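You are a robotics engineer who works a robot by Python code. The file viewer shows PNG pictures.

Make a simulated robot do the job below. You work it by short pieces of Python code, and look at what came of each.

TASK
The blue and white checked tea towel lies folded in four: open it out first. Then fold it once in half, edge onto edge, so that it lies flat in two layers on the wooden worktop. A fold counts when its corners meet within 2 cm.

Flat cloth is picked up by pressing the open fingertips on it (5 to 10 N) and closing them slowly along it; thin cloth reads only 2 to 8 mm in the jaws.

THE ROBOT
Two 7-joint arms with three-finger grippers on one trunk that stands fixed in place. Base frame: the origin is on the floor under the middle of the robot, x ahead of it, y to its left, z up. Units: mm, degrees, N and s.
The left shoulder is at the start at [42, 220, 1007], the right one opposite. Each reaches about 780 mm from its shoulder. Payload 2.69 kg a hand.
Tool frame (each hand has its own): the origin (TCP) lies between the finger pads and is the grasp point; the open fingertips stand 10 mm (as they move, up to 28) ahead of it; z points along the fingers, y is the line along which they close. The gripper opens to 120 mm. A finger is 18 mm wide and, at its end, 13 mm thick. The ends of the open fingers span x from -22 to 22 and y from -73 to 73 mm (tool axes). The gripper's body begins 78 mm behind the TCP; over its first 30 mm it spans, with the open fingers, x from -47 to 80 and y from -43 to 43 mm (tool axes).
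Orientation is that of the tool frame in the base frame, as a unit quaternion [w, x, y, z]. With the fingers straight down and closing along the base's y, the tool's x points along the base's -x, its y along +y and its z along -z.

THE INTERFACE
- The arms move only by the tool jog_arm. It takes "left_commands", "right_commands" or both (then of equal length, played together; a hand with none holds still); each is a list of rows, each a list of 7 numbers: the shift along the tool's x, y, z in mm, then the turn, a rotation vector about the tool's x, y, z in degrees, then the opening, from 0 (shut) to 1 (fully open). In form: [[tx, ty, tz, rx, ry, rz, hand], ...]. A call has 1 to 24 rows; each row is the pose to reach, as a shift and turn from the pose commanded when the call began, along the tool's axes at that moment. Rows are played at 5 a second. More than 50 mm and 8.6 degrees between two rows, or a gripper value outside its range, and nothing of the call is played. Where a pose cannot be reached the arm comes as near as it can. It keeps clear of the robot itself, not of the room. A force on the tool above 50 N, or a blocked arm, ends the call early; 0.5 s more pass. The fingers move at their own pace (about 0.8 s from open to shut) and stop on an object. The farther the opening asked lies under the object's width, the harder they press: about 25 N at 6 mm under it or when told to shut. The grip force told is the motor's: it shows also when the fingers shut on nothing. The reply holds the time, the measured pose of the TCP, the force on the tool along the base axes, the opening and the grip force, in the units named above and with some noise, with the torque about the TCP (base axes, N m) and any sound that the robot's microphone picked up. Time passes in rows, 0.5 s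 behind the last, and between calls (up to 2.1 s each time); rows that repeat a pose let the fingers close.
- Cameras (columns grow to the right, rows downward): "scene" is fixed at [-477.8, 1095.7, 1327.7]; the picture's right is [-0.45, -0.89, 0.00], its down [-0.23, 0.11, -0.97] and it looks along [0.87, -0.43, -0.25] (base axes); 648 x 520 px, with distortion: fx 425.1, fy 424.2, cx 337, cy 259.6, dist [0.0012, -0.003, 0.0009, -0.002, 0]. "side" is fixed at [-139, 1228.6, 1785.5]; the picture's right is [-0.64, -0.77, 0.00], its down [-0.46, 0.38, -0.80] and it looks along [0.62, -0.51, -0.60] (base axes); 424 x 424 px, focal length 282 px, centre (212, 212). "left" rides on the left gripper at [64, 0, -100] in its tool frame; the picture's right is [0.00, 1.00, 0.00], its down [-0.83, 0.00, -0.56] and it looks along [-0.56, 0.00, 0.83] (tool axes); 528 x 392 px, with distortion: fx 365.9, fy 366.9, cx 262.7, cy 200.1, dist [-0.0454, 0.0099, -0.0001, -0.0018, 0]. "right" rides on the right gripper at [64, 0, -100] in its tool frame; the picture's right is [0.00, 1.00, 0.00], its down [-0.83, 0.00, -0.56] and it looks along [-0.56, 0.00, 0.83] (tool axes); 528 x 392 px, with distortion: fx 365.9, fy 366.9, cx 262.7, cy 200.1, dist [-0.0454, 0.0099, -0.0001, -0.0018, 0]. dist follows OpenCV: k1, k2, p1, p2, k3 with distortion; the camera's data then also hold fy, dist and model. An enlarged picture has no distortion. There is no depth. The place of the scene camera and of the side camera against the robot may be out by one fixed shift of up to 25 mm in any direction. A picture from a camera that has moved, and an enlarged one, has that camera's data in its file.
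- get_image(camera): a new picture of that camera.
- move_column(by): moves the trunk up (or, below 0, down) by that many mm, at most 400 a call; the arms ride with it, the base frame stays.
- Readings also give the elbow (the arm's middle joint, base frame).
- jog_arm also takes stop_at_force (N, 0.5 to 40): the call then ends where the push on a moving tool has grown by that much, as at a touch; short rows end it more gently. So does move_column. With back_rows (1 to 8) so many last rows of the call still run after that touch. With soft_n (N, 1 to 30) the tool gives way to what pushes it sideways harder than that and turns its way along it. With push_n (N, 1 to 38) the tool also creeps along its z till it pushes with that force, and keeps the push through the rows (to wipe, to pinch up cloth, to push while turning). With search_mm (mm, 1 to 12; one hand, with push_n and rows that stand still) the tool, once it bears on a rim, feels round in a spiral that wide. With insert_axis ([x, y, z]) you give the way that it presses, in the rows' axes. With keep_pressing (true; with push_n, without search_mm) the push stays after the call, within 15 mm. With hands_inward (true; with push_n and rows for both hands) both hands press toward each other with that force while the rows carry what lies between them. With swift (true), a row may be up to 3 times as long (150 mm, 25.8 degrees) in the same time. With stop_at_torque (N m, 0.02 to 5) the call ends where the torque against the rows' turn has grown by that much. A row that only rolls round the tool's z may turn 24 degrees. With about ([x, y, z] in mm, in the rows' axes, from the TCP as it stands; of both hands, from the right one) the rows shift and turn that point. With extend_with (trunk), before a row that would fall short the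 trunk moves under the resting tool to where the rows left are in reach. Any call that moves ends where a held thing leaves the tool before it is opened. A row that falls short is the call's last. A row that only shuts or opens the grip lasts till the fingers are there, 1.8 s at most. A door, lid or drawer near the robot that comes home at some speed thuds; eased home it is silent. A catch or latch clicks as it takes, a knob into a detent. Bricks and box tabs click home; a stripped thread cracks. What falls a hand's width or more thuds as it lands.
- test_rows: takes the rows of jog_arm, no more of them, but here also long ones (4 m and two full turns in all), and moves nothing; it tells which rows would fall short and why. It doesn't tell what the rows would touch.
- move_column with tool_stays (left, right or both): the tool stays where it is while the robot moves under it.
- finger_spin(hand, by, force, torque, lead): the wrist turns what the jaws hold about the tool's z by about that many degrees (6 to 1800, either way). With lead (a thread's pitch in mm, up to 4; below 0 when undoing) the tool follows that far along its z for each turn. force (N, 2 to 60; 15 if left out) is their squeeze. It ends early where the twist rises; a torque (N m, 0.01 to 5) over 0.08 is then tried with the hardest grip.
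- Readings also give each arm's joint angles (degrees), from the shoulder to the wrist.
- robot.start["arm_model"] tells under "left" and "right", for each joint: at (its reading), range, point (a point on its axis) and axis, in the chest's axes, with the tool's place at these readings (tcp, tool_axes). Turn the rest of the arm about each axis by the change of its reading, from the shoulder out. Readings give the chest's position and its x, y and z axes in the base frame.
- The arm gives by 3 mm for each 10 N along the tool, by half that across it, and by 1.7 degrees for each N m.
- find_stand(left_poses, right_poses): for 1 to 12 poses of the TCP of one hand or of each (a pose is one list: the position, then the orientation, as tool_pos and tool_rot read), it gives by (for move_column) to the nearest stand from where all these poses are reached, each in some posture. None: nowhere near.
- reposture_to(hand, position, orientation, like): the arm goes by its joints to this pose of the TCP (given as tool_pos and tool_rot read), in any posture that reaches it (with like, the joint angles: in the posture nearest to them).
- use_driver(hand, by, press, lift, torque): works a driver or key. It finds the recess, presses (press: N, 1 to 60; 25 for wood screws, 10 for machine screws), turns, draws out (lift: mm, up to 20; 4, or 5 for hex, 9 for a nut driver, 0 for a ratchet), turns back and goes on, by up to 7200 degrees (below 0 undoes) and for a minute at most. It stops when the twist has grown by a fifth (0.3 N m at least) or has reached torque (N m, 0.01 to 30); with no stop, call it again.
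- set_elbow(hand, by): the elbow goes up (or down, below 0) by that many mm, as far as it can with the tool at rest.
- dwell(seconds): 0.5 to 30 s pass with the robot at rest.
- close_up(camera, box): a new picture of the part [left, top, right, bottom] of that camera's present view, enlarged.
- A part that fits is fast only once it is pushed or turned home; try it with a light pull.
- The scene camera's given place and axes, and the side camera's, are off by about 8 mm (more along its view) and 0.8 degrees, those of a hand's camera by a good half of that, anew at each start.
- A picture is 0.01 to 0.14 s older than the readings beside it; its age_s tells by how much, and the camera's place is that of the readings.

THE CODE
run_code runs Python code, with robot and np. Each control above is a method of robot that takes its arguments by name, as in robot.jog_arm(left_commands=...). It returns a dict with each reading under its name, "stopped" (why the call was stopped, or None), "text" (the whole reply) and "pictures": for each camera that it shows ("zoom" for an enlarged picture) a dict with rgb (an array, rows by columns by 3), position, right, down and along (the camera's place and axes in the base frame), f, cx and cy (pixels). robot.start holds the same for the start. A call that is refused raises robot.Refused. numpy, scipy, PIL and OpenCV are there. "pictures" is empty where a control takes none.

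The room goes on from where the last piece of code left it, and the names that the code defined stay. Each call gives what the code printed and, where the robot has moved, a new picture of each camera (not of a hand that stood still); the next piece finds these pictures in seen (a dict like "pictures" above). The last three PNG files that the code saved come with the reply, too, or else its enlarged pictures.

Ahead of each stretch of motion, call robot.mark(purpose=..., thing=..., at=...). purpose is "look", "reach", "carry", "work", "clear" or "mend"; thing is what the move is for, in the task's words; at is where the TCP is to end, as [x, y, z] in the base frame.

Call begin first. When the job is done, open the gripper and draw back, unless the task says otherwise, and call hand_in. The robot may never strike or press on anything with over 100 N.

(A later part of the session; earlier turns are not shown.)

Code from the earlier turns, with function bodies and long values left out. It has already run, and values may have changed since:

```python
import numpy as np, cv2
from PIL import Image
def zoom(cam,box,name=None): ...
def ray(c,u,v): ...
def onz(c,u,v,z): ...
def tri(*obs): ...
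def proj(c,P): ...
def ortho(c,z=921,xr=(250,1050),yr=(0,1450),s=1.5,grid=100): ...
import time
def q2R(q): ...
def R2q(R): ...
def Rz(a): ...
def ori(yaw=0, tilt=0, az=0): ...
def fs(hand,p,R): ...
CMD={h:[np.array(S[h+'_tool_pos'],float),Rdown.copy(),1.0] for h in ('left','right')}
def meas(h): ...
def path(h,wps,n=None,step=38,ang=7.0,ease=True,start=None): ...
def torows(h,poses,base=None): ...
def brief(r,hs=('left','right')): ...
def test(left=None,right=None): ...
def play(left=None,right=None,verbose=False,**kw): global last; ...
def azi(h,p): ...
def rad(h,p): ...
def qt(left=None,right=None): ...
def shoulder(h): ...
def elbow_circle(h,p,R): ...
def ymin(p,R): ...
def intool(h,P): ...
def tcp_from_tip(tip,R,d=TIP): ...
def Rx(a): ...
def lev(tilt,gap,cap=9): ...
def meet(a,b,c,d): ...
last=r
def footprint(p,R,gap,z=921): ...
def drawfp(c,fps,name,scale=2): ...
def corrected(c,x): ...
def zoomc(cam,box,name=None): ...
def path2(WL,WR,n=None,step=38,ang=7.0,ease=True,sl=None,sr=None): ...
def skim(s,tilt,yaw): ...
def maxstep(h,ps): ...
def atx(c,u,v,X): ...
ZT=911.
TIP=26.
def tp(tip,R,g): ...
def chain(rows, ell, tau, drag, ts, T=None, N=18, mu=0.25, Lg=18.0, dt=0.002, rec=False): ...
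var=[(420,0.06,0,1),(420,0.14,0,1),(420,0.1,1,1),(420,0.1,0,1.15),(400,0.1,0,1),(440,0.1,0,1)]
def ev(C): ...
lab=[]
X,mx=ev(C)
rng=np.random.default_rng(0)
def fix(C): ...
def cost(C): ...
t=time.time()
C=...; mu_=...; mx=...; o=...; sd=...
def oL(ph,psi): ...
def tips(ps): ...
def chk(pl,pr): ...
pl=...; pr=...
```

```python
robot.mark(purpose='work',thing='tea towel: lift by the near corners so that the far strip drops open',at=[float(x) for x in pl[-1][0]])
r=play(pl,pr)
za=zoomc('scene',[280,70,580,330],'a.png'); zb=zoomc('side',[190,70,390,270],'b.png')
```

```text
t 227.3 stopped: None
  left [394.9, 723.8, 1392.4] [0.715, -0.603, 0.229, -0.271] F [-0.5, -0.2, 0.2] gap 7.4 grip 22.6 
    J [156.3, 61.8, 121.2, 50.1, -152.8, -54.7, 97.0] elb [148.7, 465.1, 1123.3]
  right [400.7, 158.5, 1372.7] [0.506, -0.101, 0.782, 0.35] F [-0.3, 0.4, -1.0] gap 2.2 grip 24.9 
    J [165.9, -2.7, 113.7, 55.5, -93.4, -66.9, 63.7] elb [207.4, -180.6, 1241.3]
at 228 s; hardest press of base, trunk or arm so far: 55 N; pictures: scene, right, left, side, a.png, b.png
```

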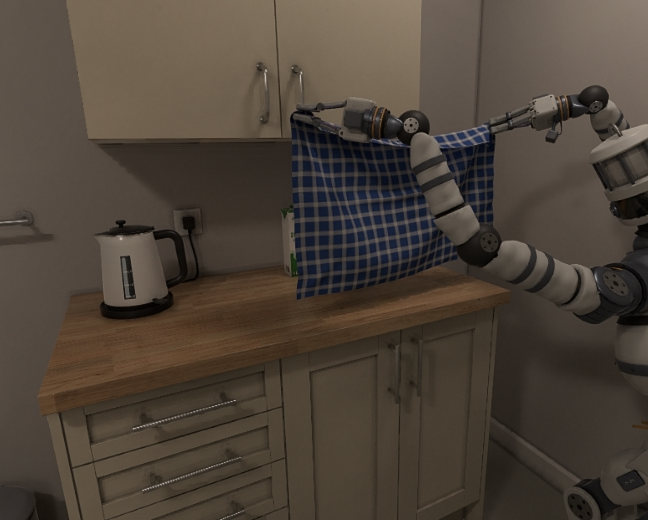

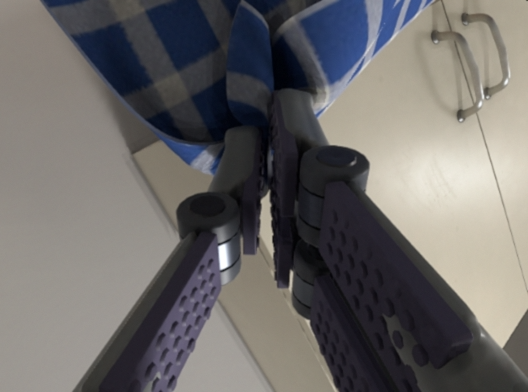

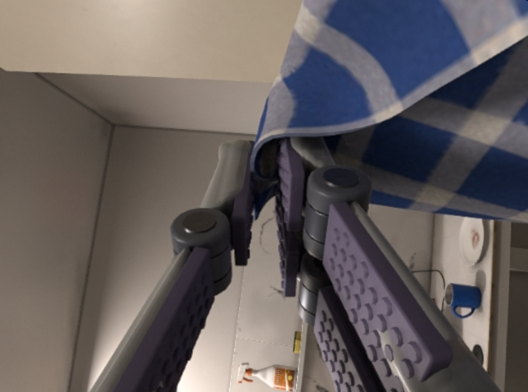

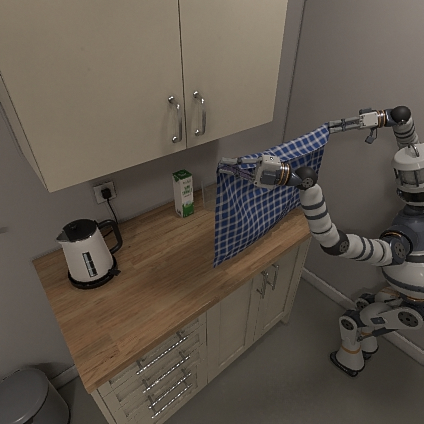

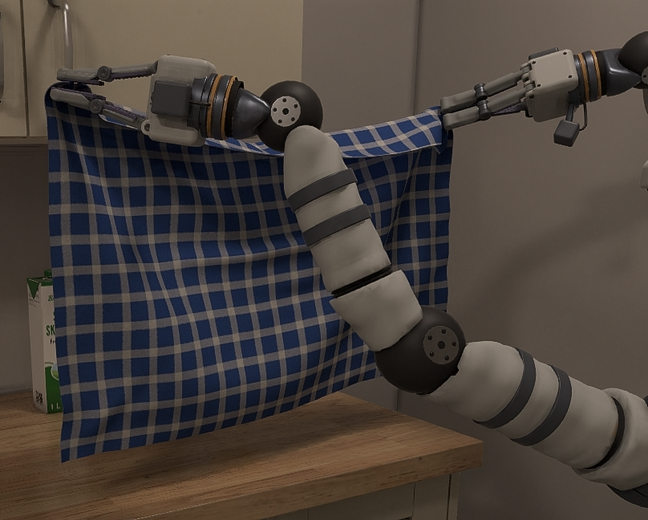

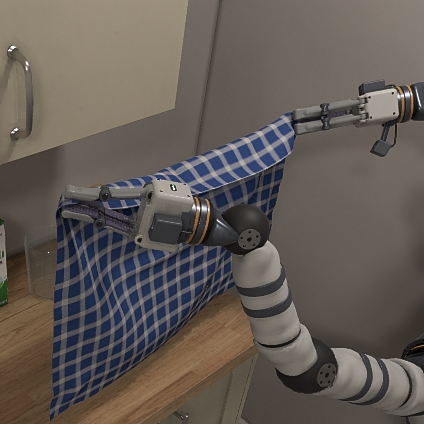

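```python
pLt=tips([CMD['left']])[0]; print('left tip true',pLt,'seen',tri((za,52,85),(zb,62,202)))
print('bl',tri((za,62,462),(zb,50,419)))
pRt=tips([CMD['right']])[0]; print('right tip true',pRt,'seen',tri((za,441,115),(zb,294,121)))
z1_=zoomc('scene',[280,100,400,310],'a.png'); z2_=zoomc('side',[265,150,345,230],'b.png'); z3_=zoomc('scene',[400,200,520,296],'c.png')
```

```text
left tip true [ 412.  743. 1395.] seen (array([ 404.9,  747.6, 1404.8]), [3.0, 3.0])
bl (array([420.6, 751.7, 976.3]), [0.3, 0.3])
right tip true [ 417.  176. 1368.] seen (array([ 412.3,  179.3, 1379.3]), [3.4, 3.4])
at 229 s; hardest press of base, trunk or arm so far: 55 N; pictures: a.png, b.png, c.png
```

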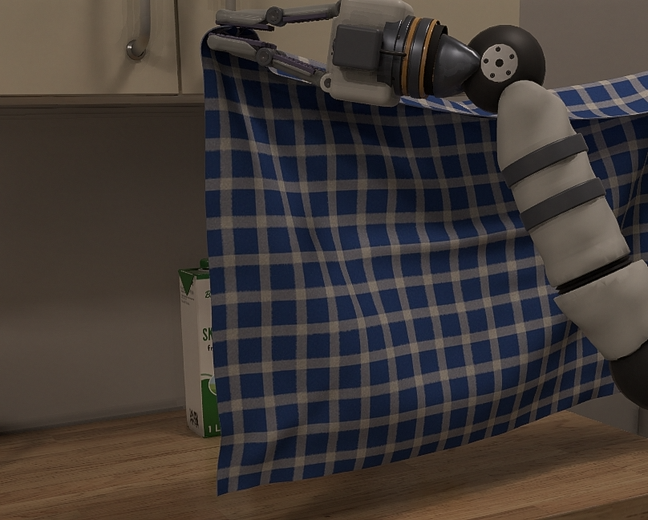

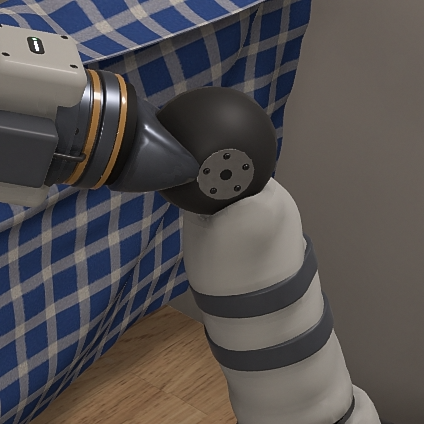

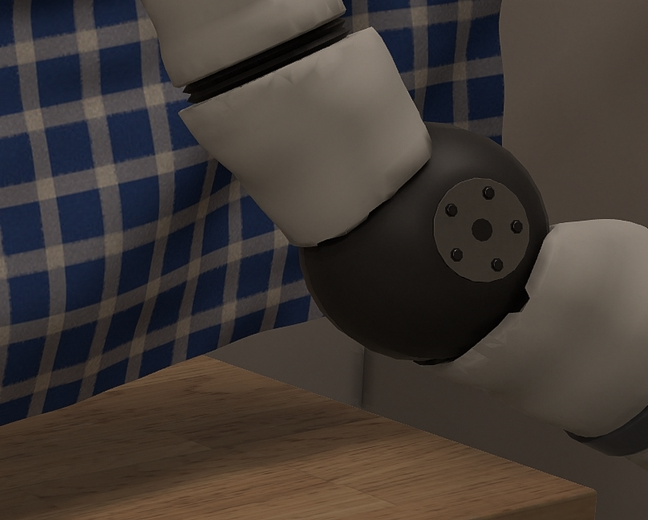

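```python
for c,uv in ((z1_,(219,494)),(z1_,(380,465)),(z1_,(500,432)),(z3_,(120,388)),(z3_,(310,322))): print(atx(c,*uv,422)-[0,0,10])
var=[(425,0.06,0,1),(425,0.14,0,1),(425,0.1,1,1),(425,0.1,0,1.15),(400,0.1,0,1),(425,0.1,0,1)]
C=[];lab=[]
for xb in (345,320):
  for f in ((0.25,0.72,0.97),(0.35,0.8,1.0),(0.2,0.6,0.92)):
    for hh in ((470,450,375,250),(470,425,330,225),(480,470,410,290)):
      xe=540; xs=[xb+(xe-xb)*k for k in f]
      C.append([[412,484],[395,484],[(395+xb)/2-8,484],[xb,484],[xs[0],480],[xs[1],hh[0]],[xs[2],hh[1]],[xe,hh[2]],[xe-10,hh[3]],[490,175]]); lab.append((xb,f,hh))
      C.append([[412,484],[412,484],[380,484],[xb,484],[xs[0],480],[xs[1],hh[0]],[xs[2],hh[2]+30],[xe,hh[3]+30],[xe-25,205],[490,165]]); lab.append((xb,f,hh,'early'))
C=np.array(C,float); X,mx=ev(C)
for l,x,m in zip(lab,X,mx): print(l,x[:,-1,0].round(),m.round())
```

```text
[422.  754.1 970.1]
[422.  574.7 969.9]
[422.  422.5 982.9]
[422.  386.2 985.7]
[ 422.   261.5 1004. ]
(345, (0.25, 0.72, 0.97), (470, 450, 375, 250)) [741. 729. 556. 704. 701. 734.] [773. 743. 656. 716. 739. 759.]
(345, (0.25, 0.72, 0.97), (470, 450, 375, 250), 'early') [577. 531. 458. 596. 595. 544.] [689. 668. 619. 681. 687. 683.]
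(345, (0.25, 0.72, 0.97), (470, 425, 330, 225)) [629. 598. 513. 721. 724. 615.] [719. 681. 638. 725. 743. 705.]
(345, (0.25, 0.72, 0.97), (470, 425, 330, 225), 'early') [491. 483. 419. 534. 521. 488.] [662. 649. 610. 669. 671. 656.]
(345, (0.25, 0.72, 0.97), (480, 470, 410, 290)) [729. 713. 614. 677. 687. 721.] [760. 732. 666. 700. 724. 747.]
(345, (0.25, 0.72, 0.97), (480, 470, 410, 290), 'early') [621. 577. 502. 738. 726. 605.] [719. 688. 627. 745. 750. 692.]
(345, (0.35, 0.8, 1.0), (470, 450, 375, 250)) [728. 721. 582. 692. 689. 725.] [774. 744. 658. 717. 740. 761.]
(345, (0.35, 0.8, 1.0), (470, 450, 375, 250), 'early') [583. 559. 482. 610. 608. 577.] [699. 669. 632. 705. 707. 690.]
(345, (0.35, 0.8, 1.0), (470, 425, 330, 225)) [697. 615. 532. 713. 712. 658.] [739. 702. 633. 728. 745. 724.]
(345, (0.35, 0.8, 1.0), (470, 425, 330, 225), 'early') [523. 513. 436. 559. 563. 519.] [661. 657. 614. 670. 680. 660.]
(345, (0.35, 0.8, 1.0), (480, 470, 410, 290)) [716. 705. 631. 658. 673. 711.] [759. 732. 661. 704. 728. 747.]
(345, (0.35, 0.8, 1.0), (480, 470, 410, 290), 'early') [664. 608. 532. 727. 717. 625.] [738. 699. 633. 747. 753. 718.]
(345, (0.2, 0.6, 0.92), (470, 450, 375, 250)) [744. 624. 537. 696. 711. 731.] [759. 679. 638. 701. 732. 736.]
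(345, (0.2, 0.6, 0.92), (470, 450, 375, 250), 'early') [525. 507. 440. 551. 555. 515.] [667. 653. 615. 663. 669. 663.]
(345, (0.2, 0.6, 0.92), (470, 425, 330, 225)) [579. 564. 487. 595. 624. 574.] [695. 671. 638. 673. 683. 683.]
(345, (0.2, 0.6, 0.92), (470, 425, 330, 225), 'early') [471. 466. 401. 498. 508. 468.] [648. 636. 601. 652. 654. 644.]
(345, (0.2, 0.6, 0.92), (480, 470, 410, 290)) [735. 707. 582. 693. 691. 725.] [754. 726. 658. 703. 717. 741.]
(345, (0.2, 0.6, 0.92), (480, 470, 410, 290), 'early') [579. 553. 477. 606. 605. 562.] [698. 662. 628. 685. 698. 673.]
(320, (0.25, 0.72, 0.97), (470, 450, 375, 250)) [731. 728. 553. 710. 688. 730.] [798. 766. 654. 743. 762. 784.]
(320, (0.25, 0.72, 0.97), (470, 450, 375, 250), 'early') [589. 528. 444. 607. 606. 570.] [712. 681. 620. 707. 719. 693.]
(320, (0.25, 0.72, 0.97), (470, 425, 330, 225)) [659. 610. 511. 732. 715. 651.] [755. 713. 637. 750. 766. 725.]
(320, (0.25, 0.72, 0.97), (470, 425, 330, 225), 'early') [491. 478. 410. 530. 548. 482.] [677. 658. 610. 685. 686. 668.]
(320, (0.25, 0.72, 0.97), (480, 470, 410, 290)) [720. 710. 613. 676. 676. 716.] [783. 754. 667. 724. 754. 771.]
(320, (0.25, 0.72, 0.97), (480, 470, 410, 290), 'early') [619. 574. 491. 744. 725. 625.] [740. 703. 617. 772. 774. 729.]
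(320, (0.35, 0.8, 1.0), (470, 450, 375, 250)) [718. 717. 575. 692. 677. 718.] [798. 767. 651. 742. 762. 785.]
(320, (0.35, 0.8, 1.0), (470, 450, 375, 250), 'early') [630. 565. 469. 647. 645. 578.] [722. 685. 620. 727. 736. 705.]
(320, (0.35, 0.8, 1.0), (470, 425, 330, 225)) [697. 654. 526. 714. 702. 652.] [772. 734. 652. 753. 768. 749.]
(320, (0.35, 0.8, 1.0), (470, 425, 330, 225), 'early') [547. 517. 426. 564. 560. 530.] [682. 667. 611. 689. 696. 669.]
(320, (0.35, 0.8, 1.0), (480, 470, 410, 290)) [707. 701. 645. 651. 662. 704.] [784. 754. 676. 735. 759. 770.]
(320, (0.35, 0.8, 1.0), (480, 470, 410, 290), 'early') [713. 611. 522. 728. 708. 658.] [776. 717. 623. 772. 774. 746.]
(320, (0.2, 0.6, 0.92), (470, 450, 375, 250)) [743. 643. 530. 719. 701. 743.] [789. 717. 631. 730. 754. 773.]
(320, (0.2, 0.6, 0.92), (470, 450, 375, 250), 'early') [531. 513. 420. 561. 555. 521.] [679. 663. 607. 677. 684. 675.]
(320, (0.2, 0.6, 0.92), (470, 425, 330, 225)) [622. 574. 484. 611. 728. 604.] [727. 691. 635. 694. 750. 699.]
(320, (0.2, 0.6, 0.92), (470, 425, 330, 225), 'early') [474. 470. 391. 514. 510. 473.] [659. 643. 593. 663. 665. 653.]
(320, (0.2, 0.6, 0.92), (480, 470, 410, 290)) [729. 721. 578. 693. 690. 725.] [776. 748. 655. 715. 742. 764.]
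(320, (0.2, 0.6, 0.92), (480, 470, 410, 290), 'early') [578. 562. 462. 612. 602. 566.] [716. 680. 613. 703. 713. 692.]
at 229 s; hardest press of base, trunk or arm so far: 55 N; pictures: none, as the robot has not moved
```

```python
SW=np.array([[412,484],[398,484],[372,484],[360,484],[415,479],[490,470],[524,452],[529,392],[520,278],[482,178]],float)
X,mx=ev([SW]); print(X[0,:,-1,0].round(),mx.round())
phL=[100,100,101,103,106,108,106,96,86]; psL=[48,48,48,48,47,46,46,46,44]
yL=[741,737,733,730,728,727,727,727,728]
dhR=[35,45,55,58,58,56,52,42,30]; phR=[74,70,68,68,70,70,68,60,52]; azR=[42,43,44,42,39,36,34,32,31]
sl=[tp([SW[k+1,0],yL[k],ZT+SW[k+1,1]],oL(phL[k],psL[k]),0) for k in range(9)]
sr=[tp([SW[k+1,0]+5+k,yL[k]-566,ZT+SW[k+1,1]-dhR[k]],ori(15,phR[k],azR[k]),0) for k in range(9)]
chk(sl,sr)
for (p,R,g),(p2,R2_,g2) in zip(sl,sr):
    c,n,rr,d=elbow_circle('left',p,R); print(p.round(),round(d),'elbow c',c.round(),'r',round(rr),'| right d',round(elbow_circle('right',p2,R2_)[3]),round(ymin(p2,R2_)))
```

```text
[707. 693. 592. 661. 672. 705.] [[727. 701. 643. 672. 695. 715.]]
n 9 every row is in reach | ymin -206 | span 567.0 569.0 | steps (np.float64(110.0), np.float64(10.2)) (np.float64(101.0), np.float64(8.3))
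[ 381.  722. 1390.] 523 elbow c [ 144.  399. 1186.] r 104 | right d 519 -193
[ 355.  718. 1390.] 511 elbow c [ 131.  397. 1186.] r 117 | right d 516 -198
[ 343.  714. 1390.] 503 elbow c [ 125.  395. 1184.] r 126 | right d 511 -206
[ 398.  711. 1384.] 513 elbow c [ 154.  394. 1177.] r 116 | right d 523 -192
[ 473.  710. 1374.] 537 elbow c [ 192.  395. 1165.] r 85 | right d 542 -164
[ 507.  709. 1355.] 543 elbow c [ 209.  397. 1151.] r 74 | right d 549 -148
[ 512.  709. 1296.] 518 elbow c [ 212.  397. 1125.] r 109 | right d 523 -179
[ 502.  708. 1186.] 477 elbow c [ 205.  395. 1088.] r 149 | right d 486 -197
[ 463.  710. 1091.] 438 elbow c [ 183.  400. 1058.] r 177 | right d 450 -202
at 229 s; hardest press of base, trunk or arm so far: 55 N; pictures: scene, side
```

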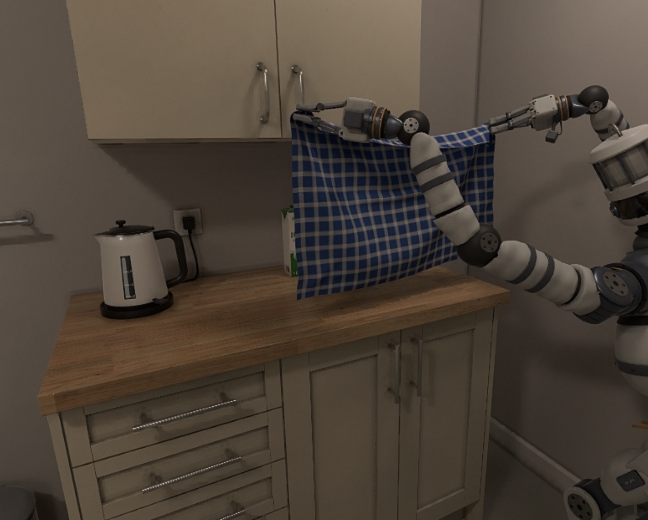

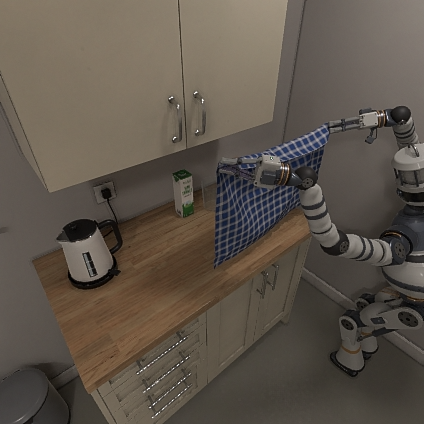

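```python
phL=[100,100,101,103,106,108,101,86,70]
sl=[tp([SW[k+1,0],yL[k],ZT+SW[k+1,1]],oL(phL[k],psL[k]),0) for k in range(9)]
def elbow_clear(h,p,R):
    c,n,rr,d=elbow_circle(h,p,R); a=np.cross(n,[0,0,1]); a/=np.linalg.norm(a); b=np.cross(n,a)
    th=np.linspace(0,2*np.pi,73)[:,None]; E=c+rr*(np.cos(th)*a+np.sin(th)*b)
    dx=np.maximum(347-E[:,0],0); dz=np.maximum(E[:,2]-ZT,0); dy=np.maximum(124-E[:,1],0)
    return float(np.sqrt(dx**2+dz**2+dy**2).min())
print([round(elbow_clear('left',p,R)) for p,R,g in sl],[round(elbow_clear('right',p,R)) for p,R,g in sr])
assert chk(sl,sr)
robot.mark(purpose='work',thing='tea towel: shake it out flat on the worktop',at=[float(x) for x in sl[-1][0]])
t0_=last['time_s']
r=play(sl,sr,swift=True)
za=zoomc('scene',[260,160,560,400],'a.png'); zb=zoomc('side',[165,140,345,320],'b.png')
Image.fromarray(ortho(zb,z=920,xr=(200,860),yr=(30,880),s=1,grid=100)).save('c.png')
```

```text
[244, 241, 235, 219, 215, 204, 161, 109, 90] [330, 336, 332, 328, 333, 332, 267, 204, 176]
n 9 every row is in reach | ymin -206 | span 567.0 569.0 | steps (np.float64(107.6), np.float64(16.1)) (np.float64(101.0), np.float64(8.3))
t 231.2 stopped: None
  left [466.9, 708.6, 1098.2] [-0.527, 0.756, -0.319, 0.22] F [-0.1, -0.6, -0.2] gap 7.4 grip 22.3 
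    J [130.3, 83.4, 105.8, 77.5, -134.9, -64.0, 124.1] elb [99.3, 506.9, 1028.8]
  right [477.1, 148.7, 1075.3] [0.401, -0.116, 0.891, 0.179] F [-0.1, 0.9, -0.3] gap 2.2 grip 24.6 
    J [144.0, 2.6, 95.3, 86.1, -103.1, -69.2, 77.8] elb [288.1, -203.0, 1160.3]
at 232 s; hardest press of base, trunk or arm so far: 55 N; pictures: scene, right, left, side, a.png, b.png, c.png
```

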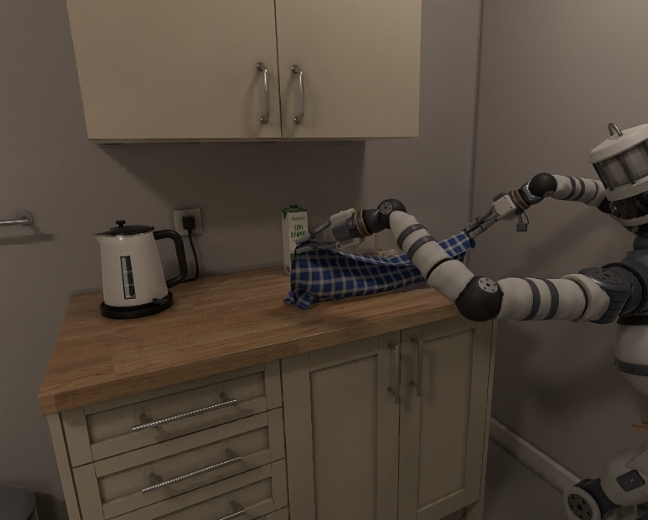

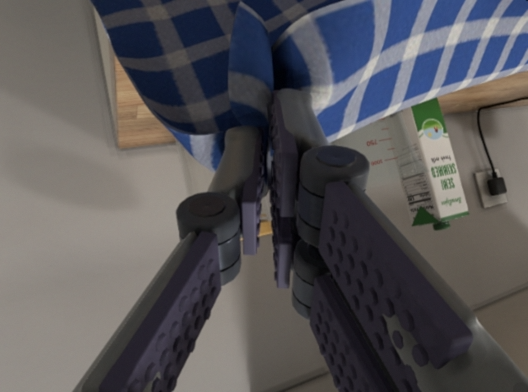

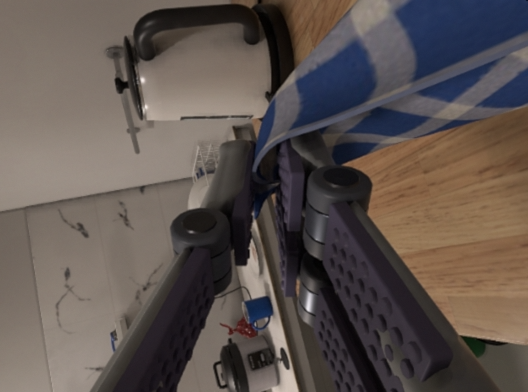

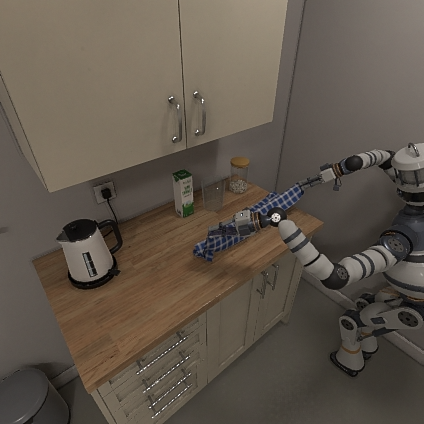

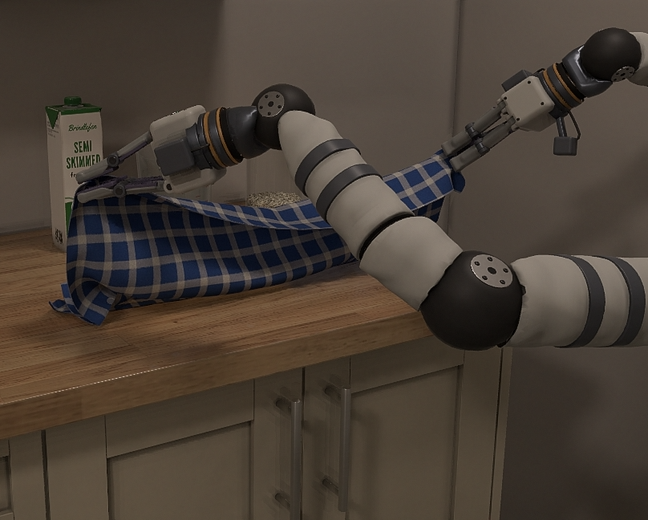

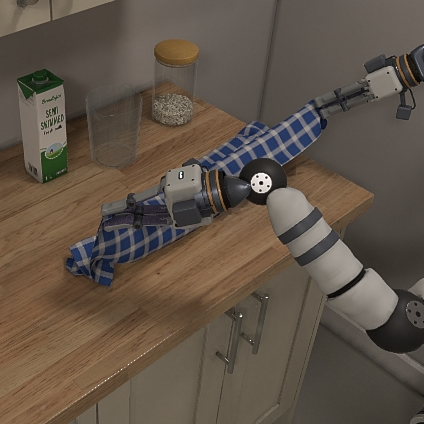

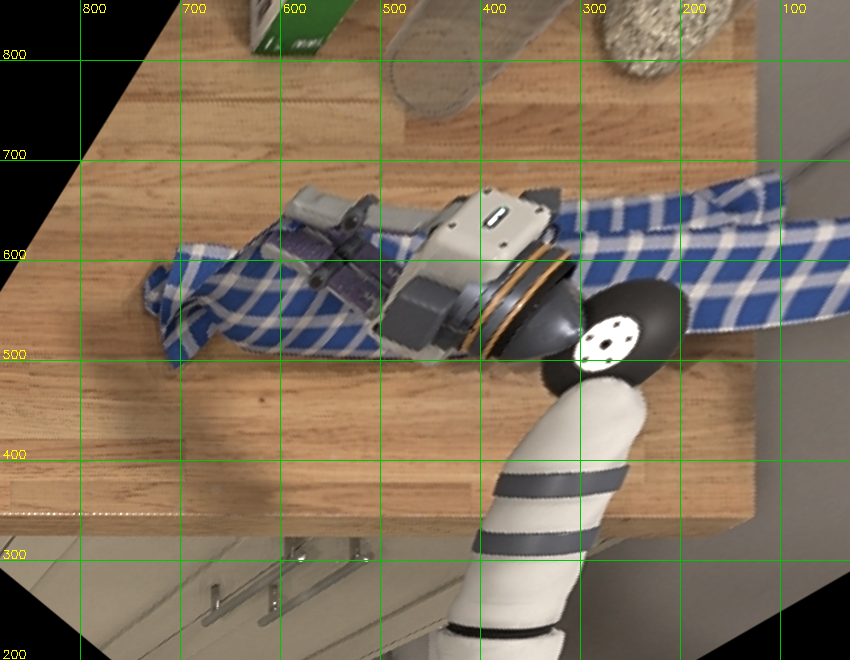

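```python
za=zoomc('scene',[275,255,355,319],'a.png'); zb=zoomc('side',[185,215,245,275],'b.png'); zc=zoomc('side',[240,170,310,240],'c.png')
```

```text
at 232 s; hardest press of base, trunk or arm so far: 55 N; pictures: a.png, b.png, c.png
```

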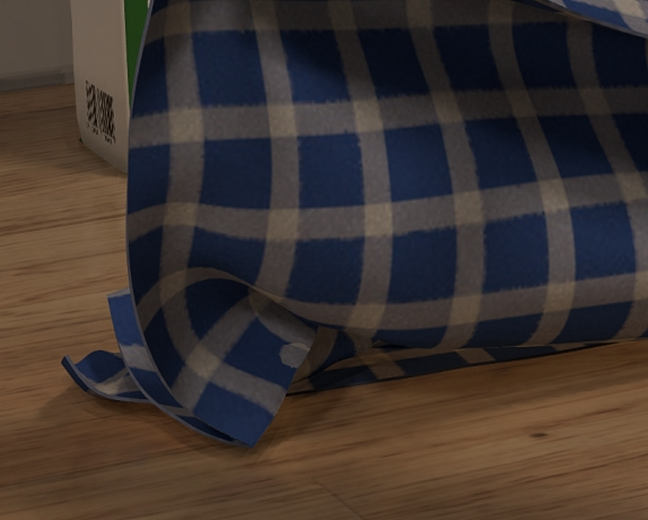

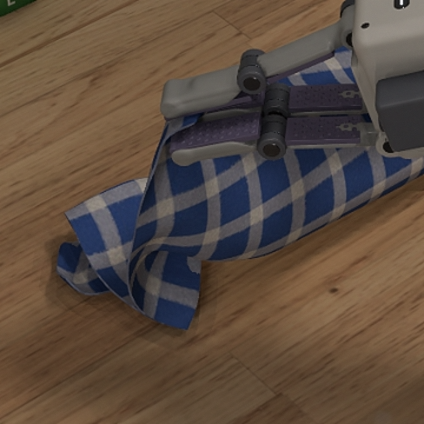

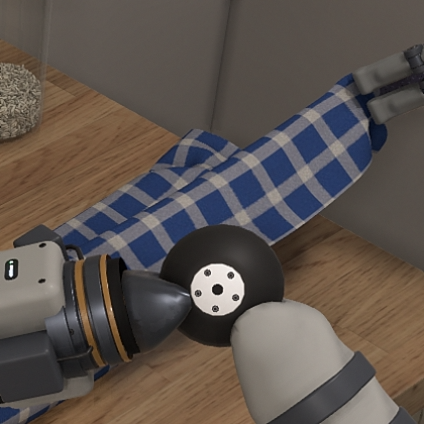

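```python
print('fold1',tri((za,253,446),(zb,190,328)),'fold2',tri((za,109,294),(zb,65,212)),'tail',tri((za,65,358),(zb,62,243)))
dr=np.array([0.5,1,1.5,2,3,1,1.5,2.]); tau=np.array([0.1]*5+[0.05]*3)
X,mx,out=chain(np.repeat(SW[None],len(dr),0),np.full(len(dr),428.),tau,dr,np.ones(len(dr)),mu=0.35,rec=True)
im=np.full((560,4*330,3),255,np.uint8)
for i in range(len(dr)):
    ox=(i%4)*330; oy=(i//4)*280+270
    for k,Xk in enumerate(out):
        if k%3==0 and 18<k<48 or k==len(out)-1:
            pts=np.c_[(Xk[i,:,0]-250)*0.55+ox,oy-Xk[i,:,1]*0.53].astype(np.int32)
            cv2.polylines(im,[pts],False,(255,0,0) if k==len(out)-1 else (150,150,220),1)
    cv2.putText(im,f'drag {dr[i]} tau {tau[i]} tail {X[i,-1,0]:.0f} max {X[i,:,0].max():.0f}',(ox,oy-255),0,0.45,(0,0,0),1)
Image.fromarray(im).save('a.png')
```

```text
fold1 (array([488.6, 705.4, 922.4]), [0.6, 0.6]) fold2 (array([594.4, 714.8, 943.7]), [0.4, 0.4]) tail (array([586.6, 729.3, 928. ]), [5.1, 5.1])
at 232 s; hardest press of base, trunk or arm so far: 55 N; pictures: a.png
```

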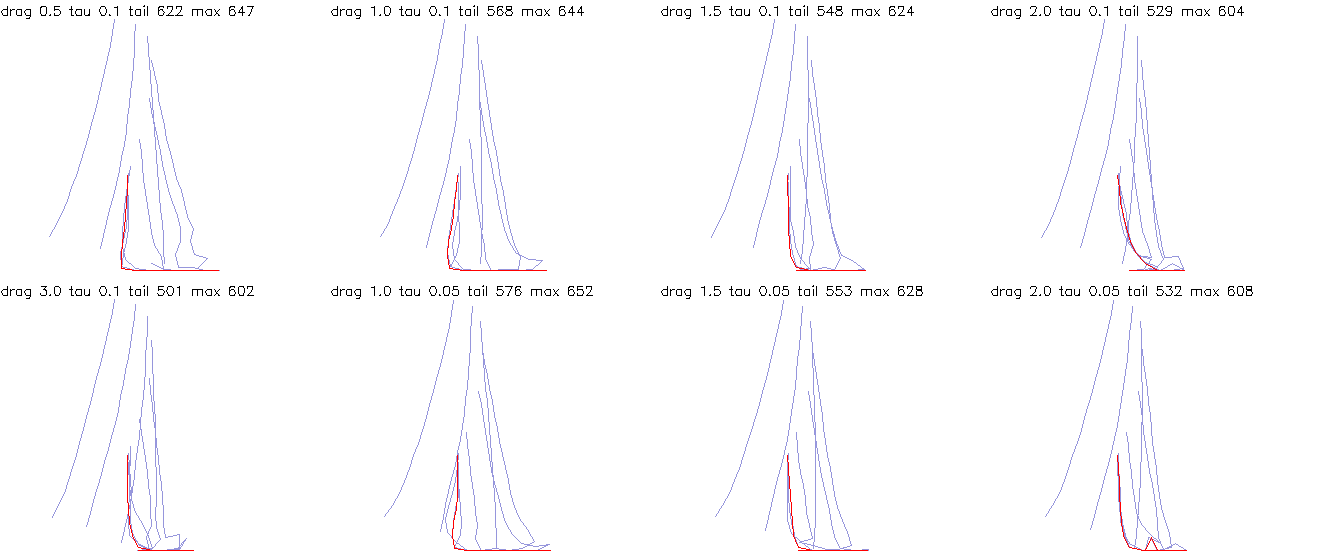

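```python
var=[(428,0.06,0.7,1),(428,0.12,1.0,1),(428,0.1,1.5,1),(410,0.1,1.0,1)]
def ev(C):
    C=np.array(C,float); P=len(C); R=np.repeat(C,len(var),0); v=np.tile(np.array(var,float),(P,1))
    X,mx,_=chain(R,v[:,0],v[:,1],v[:,2],v[:,3],mu=0.35,T=0.2*C.shape[1]+0.6); return X.reshape(P,len(var),-1,2),mx.reshape(P,-1)
def fix(C):
    C=C.copy(); C[...,1]=np.clip(C[...,1],60,500)
    xm=42+np.sqrt(np.maximum(795**2-505**2-(C[...,1]+911-1007)**2,1))
    C[...,0]=np.clip(C[...,0],250,np.minimum(xm,590)); C[:,0,1]=np.maximum(C[:,0,1],440)
    for k in range(1,C.shape[1]):
        d=C[:,k]-C[:,k-1]; l=np.linalg.norm(d,axis=1,keepdims=True); C[:,k]=C[:,k-1]+d*np.minimum(1,140/np.maximum(l,1e-6))
    C[:,-1]=[440,200]
    return C
def cost(C):
    X,mx=ev(C); tail=X[:,:,-1,0]; fold=X[...,0].max(2)-tail
    return (700-tail+1.0*fold+2*np.maximum(mx-725,0)).mean(1),tail,mx
mu_=np.array([[330,470],[260,470],[270,470],[400,470],[520,455],[545,440],[550,370],[505,280],[440,200]],float); sd=np.full_like(mu_,25.)
t=time.time()
for gen in range(6):
    C=fix(mu_+sd*rng.standard_normal((60,)+mu_.shape)); C[0]=fix(mu_[None])[0]
    c,tail,mx=cost(C); o=np.argsort(c)[:9]; mu_=C[o].mean(0); sd=0.5*sd+0.5*C[o].std(0)+2
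    print(gen,round(time.time()-t),c[o[0]].round(),tail[o[0]].round(),mx[o[0]].round())
print(C[o[0]].round().tolist()); print(mu_.round().tolist(),cost(fix(mu_[None])))
```

```text
0 9 45.0 [698. 669. 613. 666.] [710. 673. 640. 671.]
1 19 27.0 [716. 674. 641. 672.] [729. 676. 644. 678.]
2 29 27.0 [704. 666. 655. 667.] [722. 684. 659. 682.]
3 37 27.0 [704. 680. 646. 675.] [731. 683. 648. 682.]
4 46 24.0 [714. 670. 659. 676.] [733. 683. 659. 683.]
5 54 24.0 [705. 677. 648. 675.] [725. 682. 650. 680.]
[[352.0, 453.0], [278.0, 445.0], [269.0, 458.0], [390.0, 484.0], [517.0, 425.0], [519.0, 479.0], [514.0, 417.0], [523.0, 298.0], [440.0, 200.0]]
[[350.0, 458.0], [264.0, 458.0], [265.0, 472.0], [381.0, 477.0], [511.0, 433.0], [513.0, 483.0], [520.0, 443.0], [530.0, 307.0], [440.0, 200.0]] (array([27.74536215]), array([[701.36083498, 677.93770435, 645.58954937, 664.1304627 ]]), array([[721.06428695, 679.10700954, 654.24252634, 675.90356333]]))
at 232 s; hardest press of base, trunk or arm so far: 55 N; pictures: none, as the robot has not moved
```

```python
cands=[[[270,472],[270,472],[270,472],[385,475],[505,462],[520,462],[522,425],[520,305],[440,200]],
       [[350,470],[285,470],[270,472],[385,475],[505,462],[520,462],[522,425],[520,305],[440,200]],
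       [[380,470],[300,470],[265,472],[380,475],[510,455],[522,465],[522,430],[520,305],[440,200]],
       [[380,470],[300,470],[265,472],[380,478],[505,470],[518,470],[522,420],[505,300],[440,200]],
       [[270,472],[270,472],[270,472],[385,478],[510,450],[518,470],[522,430],[520,305],[440,200]],
       [[400,470],[320,470],[270,472],[375,478],[505,462],[520,466],[524,425],[510,305],[440,200]]]
c,tail,mx=cost(np.array(cands,float))
for a,b,d in zip(c,tail,mx): print(round(a),b.round(),d.round())
SW=np.array(cands[2],float)
yL=[732,732,732,730,726,724,724,726,730]; phL=[96,92,91,97,107,110,106,92,72]; psL=[50,54,56,52,47,46,46,46,46]
offR=[35,45,52,48,42,40,40,40,40]; dhR=[45,45,45,48,52,55,55,45,30]; phR=[70,68,68,70,73,76,72,62,50]; azR=[43,46,48,42,35,34,33,32,32]
AL=[tp([SW[k,0],yL[k],ZT+SW[k,1]],oL(phL[k],psL[k]),0) for k in range(9)]
AR=[tp([SW[k,0]+offR[k],yL[k]-566,ZT+SW[k,1]-dhR[k]],ori(15,phR[k],azR[k]),0) for k in range(9)]
ul,ur=path2([tp([450,730,1250],oL(84,48),0),AL[0]],[tp([465,164,1215],ori(15,60,36),0),AR[0]],n=13)
chk(ul,ur); chk(ul[1::2]+[ul[-1]]+AL[1:],ur[1::2]+[ur[-1]]+AR[1:])
print([round(elbow_clear('left',p,R)) for p,R,g in AL],[round(elbow_circle('left',p,R)[3]) for p,R,g in AL],[round(elbow_circle('right',p,R)[3]) for p,R,g in AR])
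```

```text
50 [685. 648. 616. 652.] [686. 649. 618. 654.]
50 [695. 660. 605. 665.] [707. 665. 634. 667.]
32 [700. 669. 631. 673.] [721. 675. 632. 676.]
51 [695. 660. 598. 666.] [709. 664. 626. 667.]
41 [689. 654. 633. 658.] [692. 655. 634. 658.]
48 [700. 662. 601. 672.] [715. 668. 628. 674.]
n 13 every row is in reach | ymin -204 | span 567.0 569.0 | steps (np.float64(27.5), np.float64(2.5)) (np.float64(27.4), np.float64(2.3))
n 15 every row is in reach | ymin -228 | span 567.0 570.0 | steps (np.float64(131.2), np.float64(20.0)) (np.float64(124.4), np.float64(12.0))
[238, 259, 271, 235, 202, 212, 181, 110, 95] [511, 496, 492, 509, 538, 546, 532, 493, 453] [516, 500, 493, 522, 553, 552, 543, 510, 461]
at 232 s; hardest press of base, trunk or arm so far: 55 N; pictures: scene, side
```

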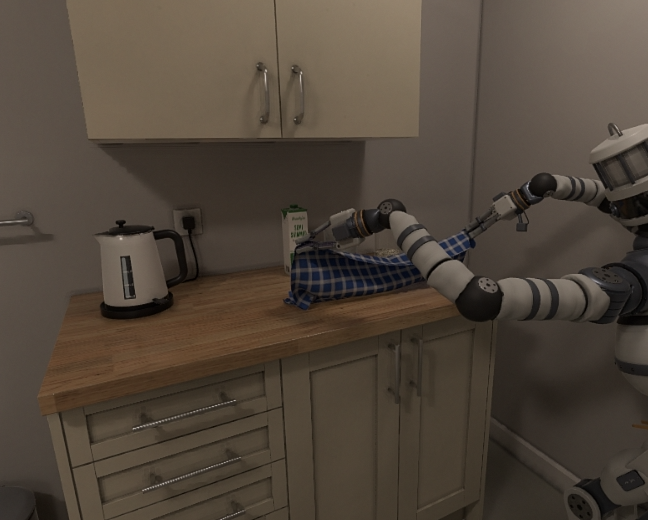

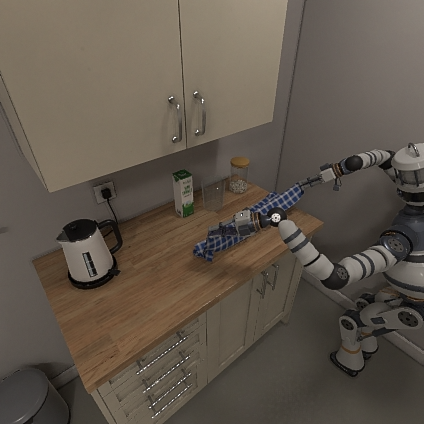

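```python
ok=False
for ph1,az1,ph2,az2,o2 in ((64,44,62,45,56),(62,46,60,48,56),(64,44,62,45,66),(62,45,60,46,70)):
    phR=[68,ph1,ph2,67,74,77,72,62,50]; azR=[42,az1,az2,41,35,34,33,32,32]; offR=[35,45,o2,50,42,40,40,40,40]
    AR=[tp([SW[k,0]+offR[k],yL[k]-566,ZT+SW[k,1]-dhR[k]],ori(15,phR[k],azR[k]),0) for k in range(9)]
    ul,ur=path2([tp([450,730,1250],oL(84,48),0),AL[0]],[tp([465,164,1215],ori(15,60,36),0),AR[0]],n=13)
    if chk(ul[1::2]+[ul[-1]]+AL[1:],ur[1::2]+[ur[-1]]+AR[1:]) and min(ymin(p,R) for p,R,g in AR)>-216: ok=True;break
assert ok and chk(ul,ur)
robot.mark(purpose='mend',thing='tea towel: lift the pleats out for a longer shake',at=[float(x) for x in ul[-1][0]])
r=play(ul,ur)
za=zoomc('scene',[280,70,580,330],'a.png')
```

```text
n 15 every row is in reach | ymin -204 | span 567.0 571.0 | steps (np.float64(131.2), np.float64(20.0)) (np.float64(122.6), np.float64(12.0))
n 13 every row is in reach | ymin -204 | span 567.0 569.0 | steps (np.float64(27.5), np.float64(2.5)) (np.float64(27.4), np.float64(1.9))
t 235.2 stopped: None
  left [361.7, 711.3, 1379.9] [0.699, -0.629, 0.229, -0.252] F [-0.2, -0.6, -0.9] gap 7.0 grip 22.5 
    J [159.1, 67.2, 116.8, 61.6, -151.9, -65.5, 100.7] elb [127.7, 481.0, 1110.6]
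  right [399.7, 147.4, 1343.6] [0.46, -0.105, 0.822, 0.32] F [-0.2, 0.0, 0.2] gap 2.2 grip 25.4 
    J [165.2, -2.3, 113.7, 55.2, -88.6, -73.0, 61.2] elb [209.6, -180.4, 1242.5]
at 235 s; hardest press of base, trunk or arm so far: 55 N; pictures: scene, right, left, side, a.png
```

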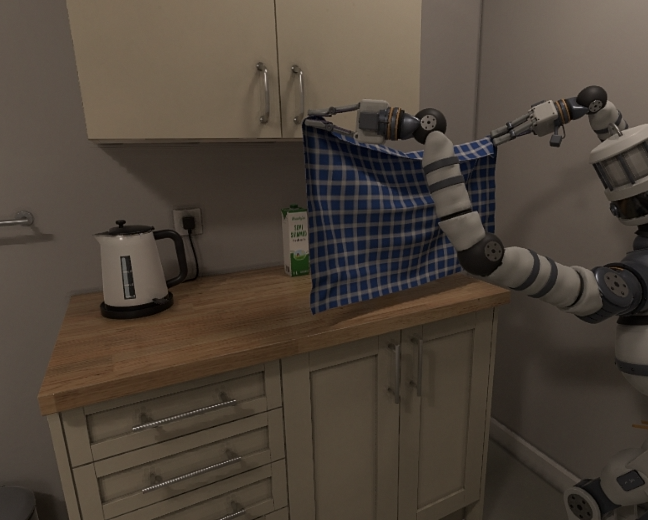

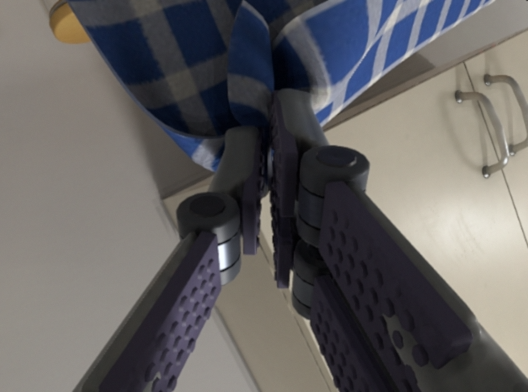

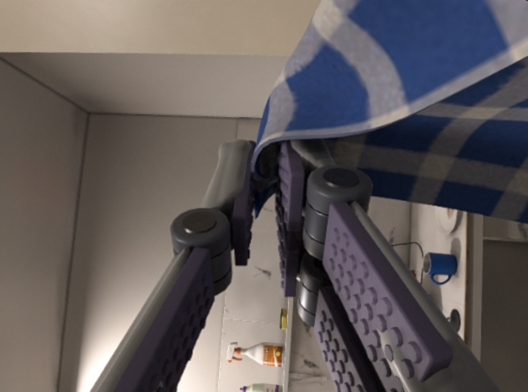

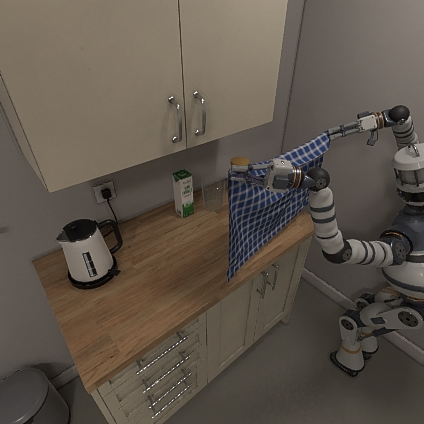

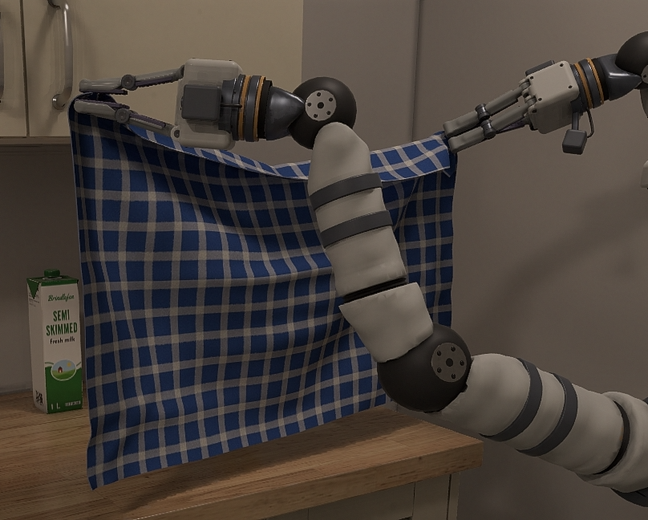

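```python
assert chk(AL[1:],AR[1:])
robot.mark(purpose='work',thing='tea towel: shake it out flat on the worktop',at=[float(x) for x in AL[-1][0]])
r=play(AL[1:],AR[1:],swift=True)
za=zoomc('scene',[260,160,560,400],'a.png'); zb=zoomc('side',[165,140,345,320],'b.png')
Image.fromarray(ortho(zb,z=920,xr=(200,860),yr=(30,880),s=1,grid=100)).save('c.png')
```

```text
n 8 every row is in reach | ymin -197 | span 568.0 571.0 | steps (np.float64(131.2), np.float64(20.0)) (np.float64(122.6), np.float64(12.0))
t 240.2 stopped: None
  left [422.3, 709.4, 1121.4] [-0.545, 0.751, -0.301, 0.219] F [0.1, 0.0, 0.0] gap 6.7 grip 20.3 
    J [131.7, 88.8, 110.5, 84.8, -135.6, -69.1, 123.1] elb [74.7, 509.7, 1020.1]
  right [466.0, 149.7, 1090.7] [0.385, -0.118, 0.898, 0.178] F [0.8, 0.4, -0.9] gap 2.2 grip 24.9 
    J [140.6, 0.5, 104.5, 83.2, -104.7, -77.7, 73.6] elb [301.8, -195.4, 1142.4]
at 241 s; hardest press of base, trunk or arm so far: 55 N; pictures: scene, right, left, side, a.png, b.png, c.png
```

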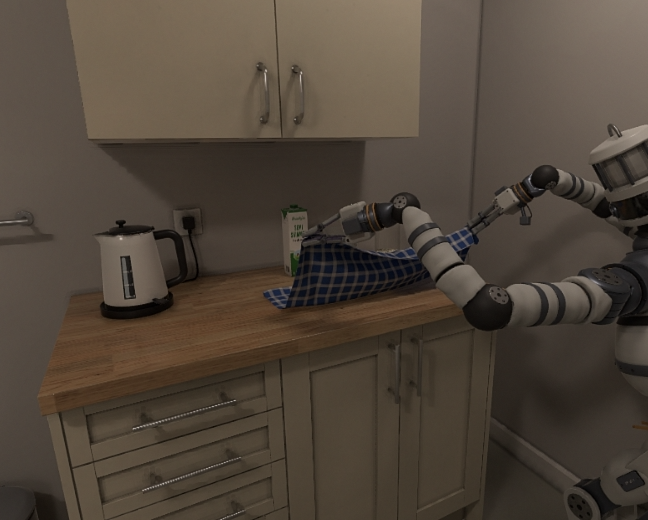

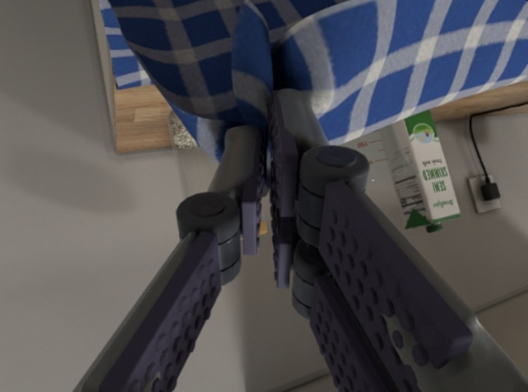

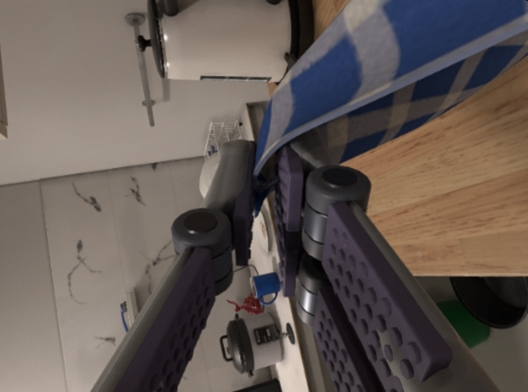

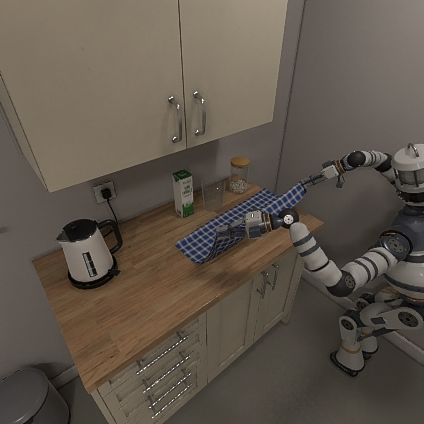

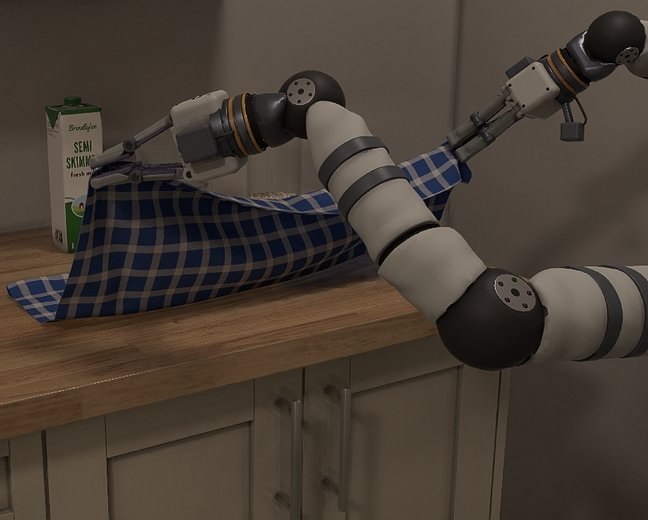

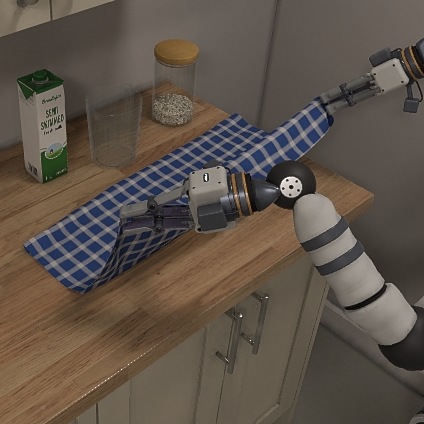

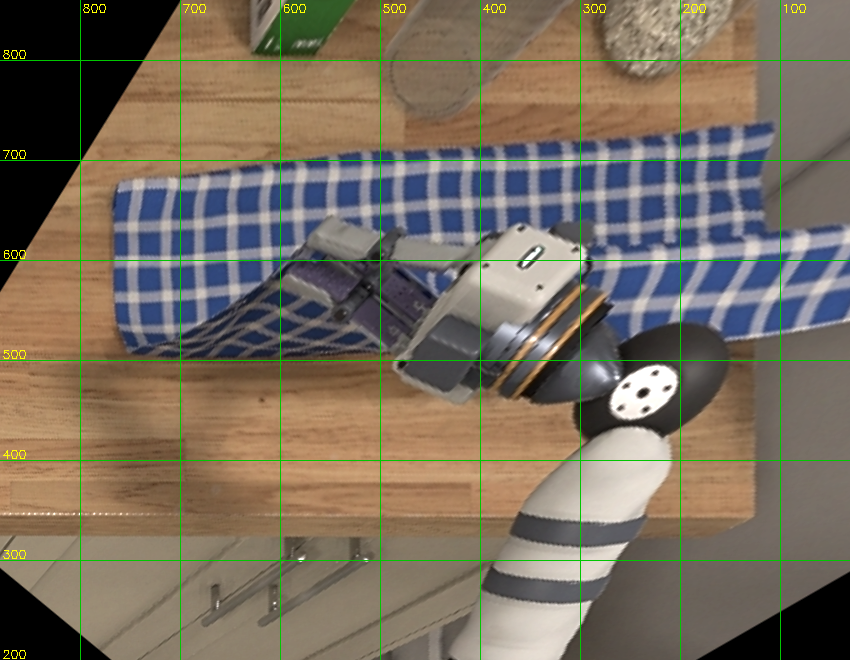

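```python
ql,qr=path2([tp([352,734,1008],oL(76,30),0),tp([260,736,927],oL(80,15),0)],[tp([408,164,992],ori(12,30,32),0),tp([346,163,922],ori(7,8,25),0)],n=14)
assert chk(ql,qr); print([round(elbow_clear('left',p,R)) for p,R,g in ql])
robot.mark(purpose='carry',thing='tea towel: lay it down fully open',at=[float(x) for x in ql[-1][0]])
r=play(ql,qr)
za=zoomc('scene',[250,200,540,400],'a.png'); zb=zoomc('side',[165,160,345,340],'b.png')
Image.fromarray(ortho(zb,z=920,xr=(200,860),yr=(30,880),s=1,grid=100)).save('c.png')
```

```text
n 14 every row is in reach | ymin -200 | span 572.0 579.0 | steps (np.float64(21.9), np.float64(2.7)) (np.float64(16.4), np.float64(3.9))
[91, 87, 83, 81, 82, 84, 88, 94, 102, 112, 124, 138, 150, 156]
t 245.4 stopped: None
  left [234.8, 727.3, 933.5] [-0.511, 0.608, -0.466, 0.389] F [0.2, -0.3, 0.3] gap 6.7 grip 20.7 
    J [148.1, 134.8, 86.6, 85.0, -61.9, -47.8, 37.4] elb [-106.6, 447.7, 897.9]
  right [341.7, 167.4, 952.2] [0.062, -0.063, 0.996, 0.029] F [0.7, -0.1, 0.2] gap 2.2 grip 24.9 
    J [135.7, -16.4, 99.6, 70.6, -76.8, -95.8, 82.5] elb [292.0, -109.3, 1116.1]
at 246 s; hardest press of base, trunk or arm so far: 55 N; pictures: scene, right, left, side, a.png, b.png, c.png
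```

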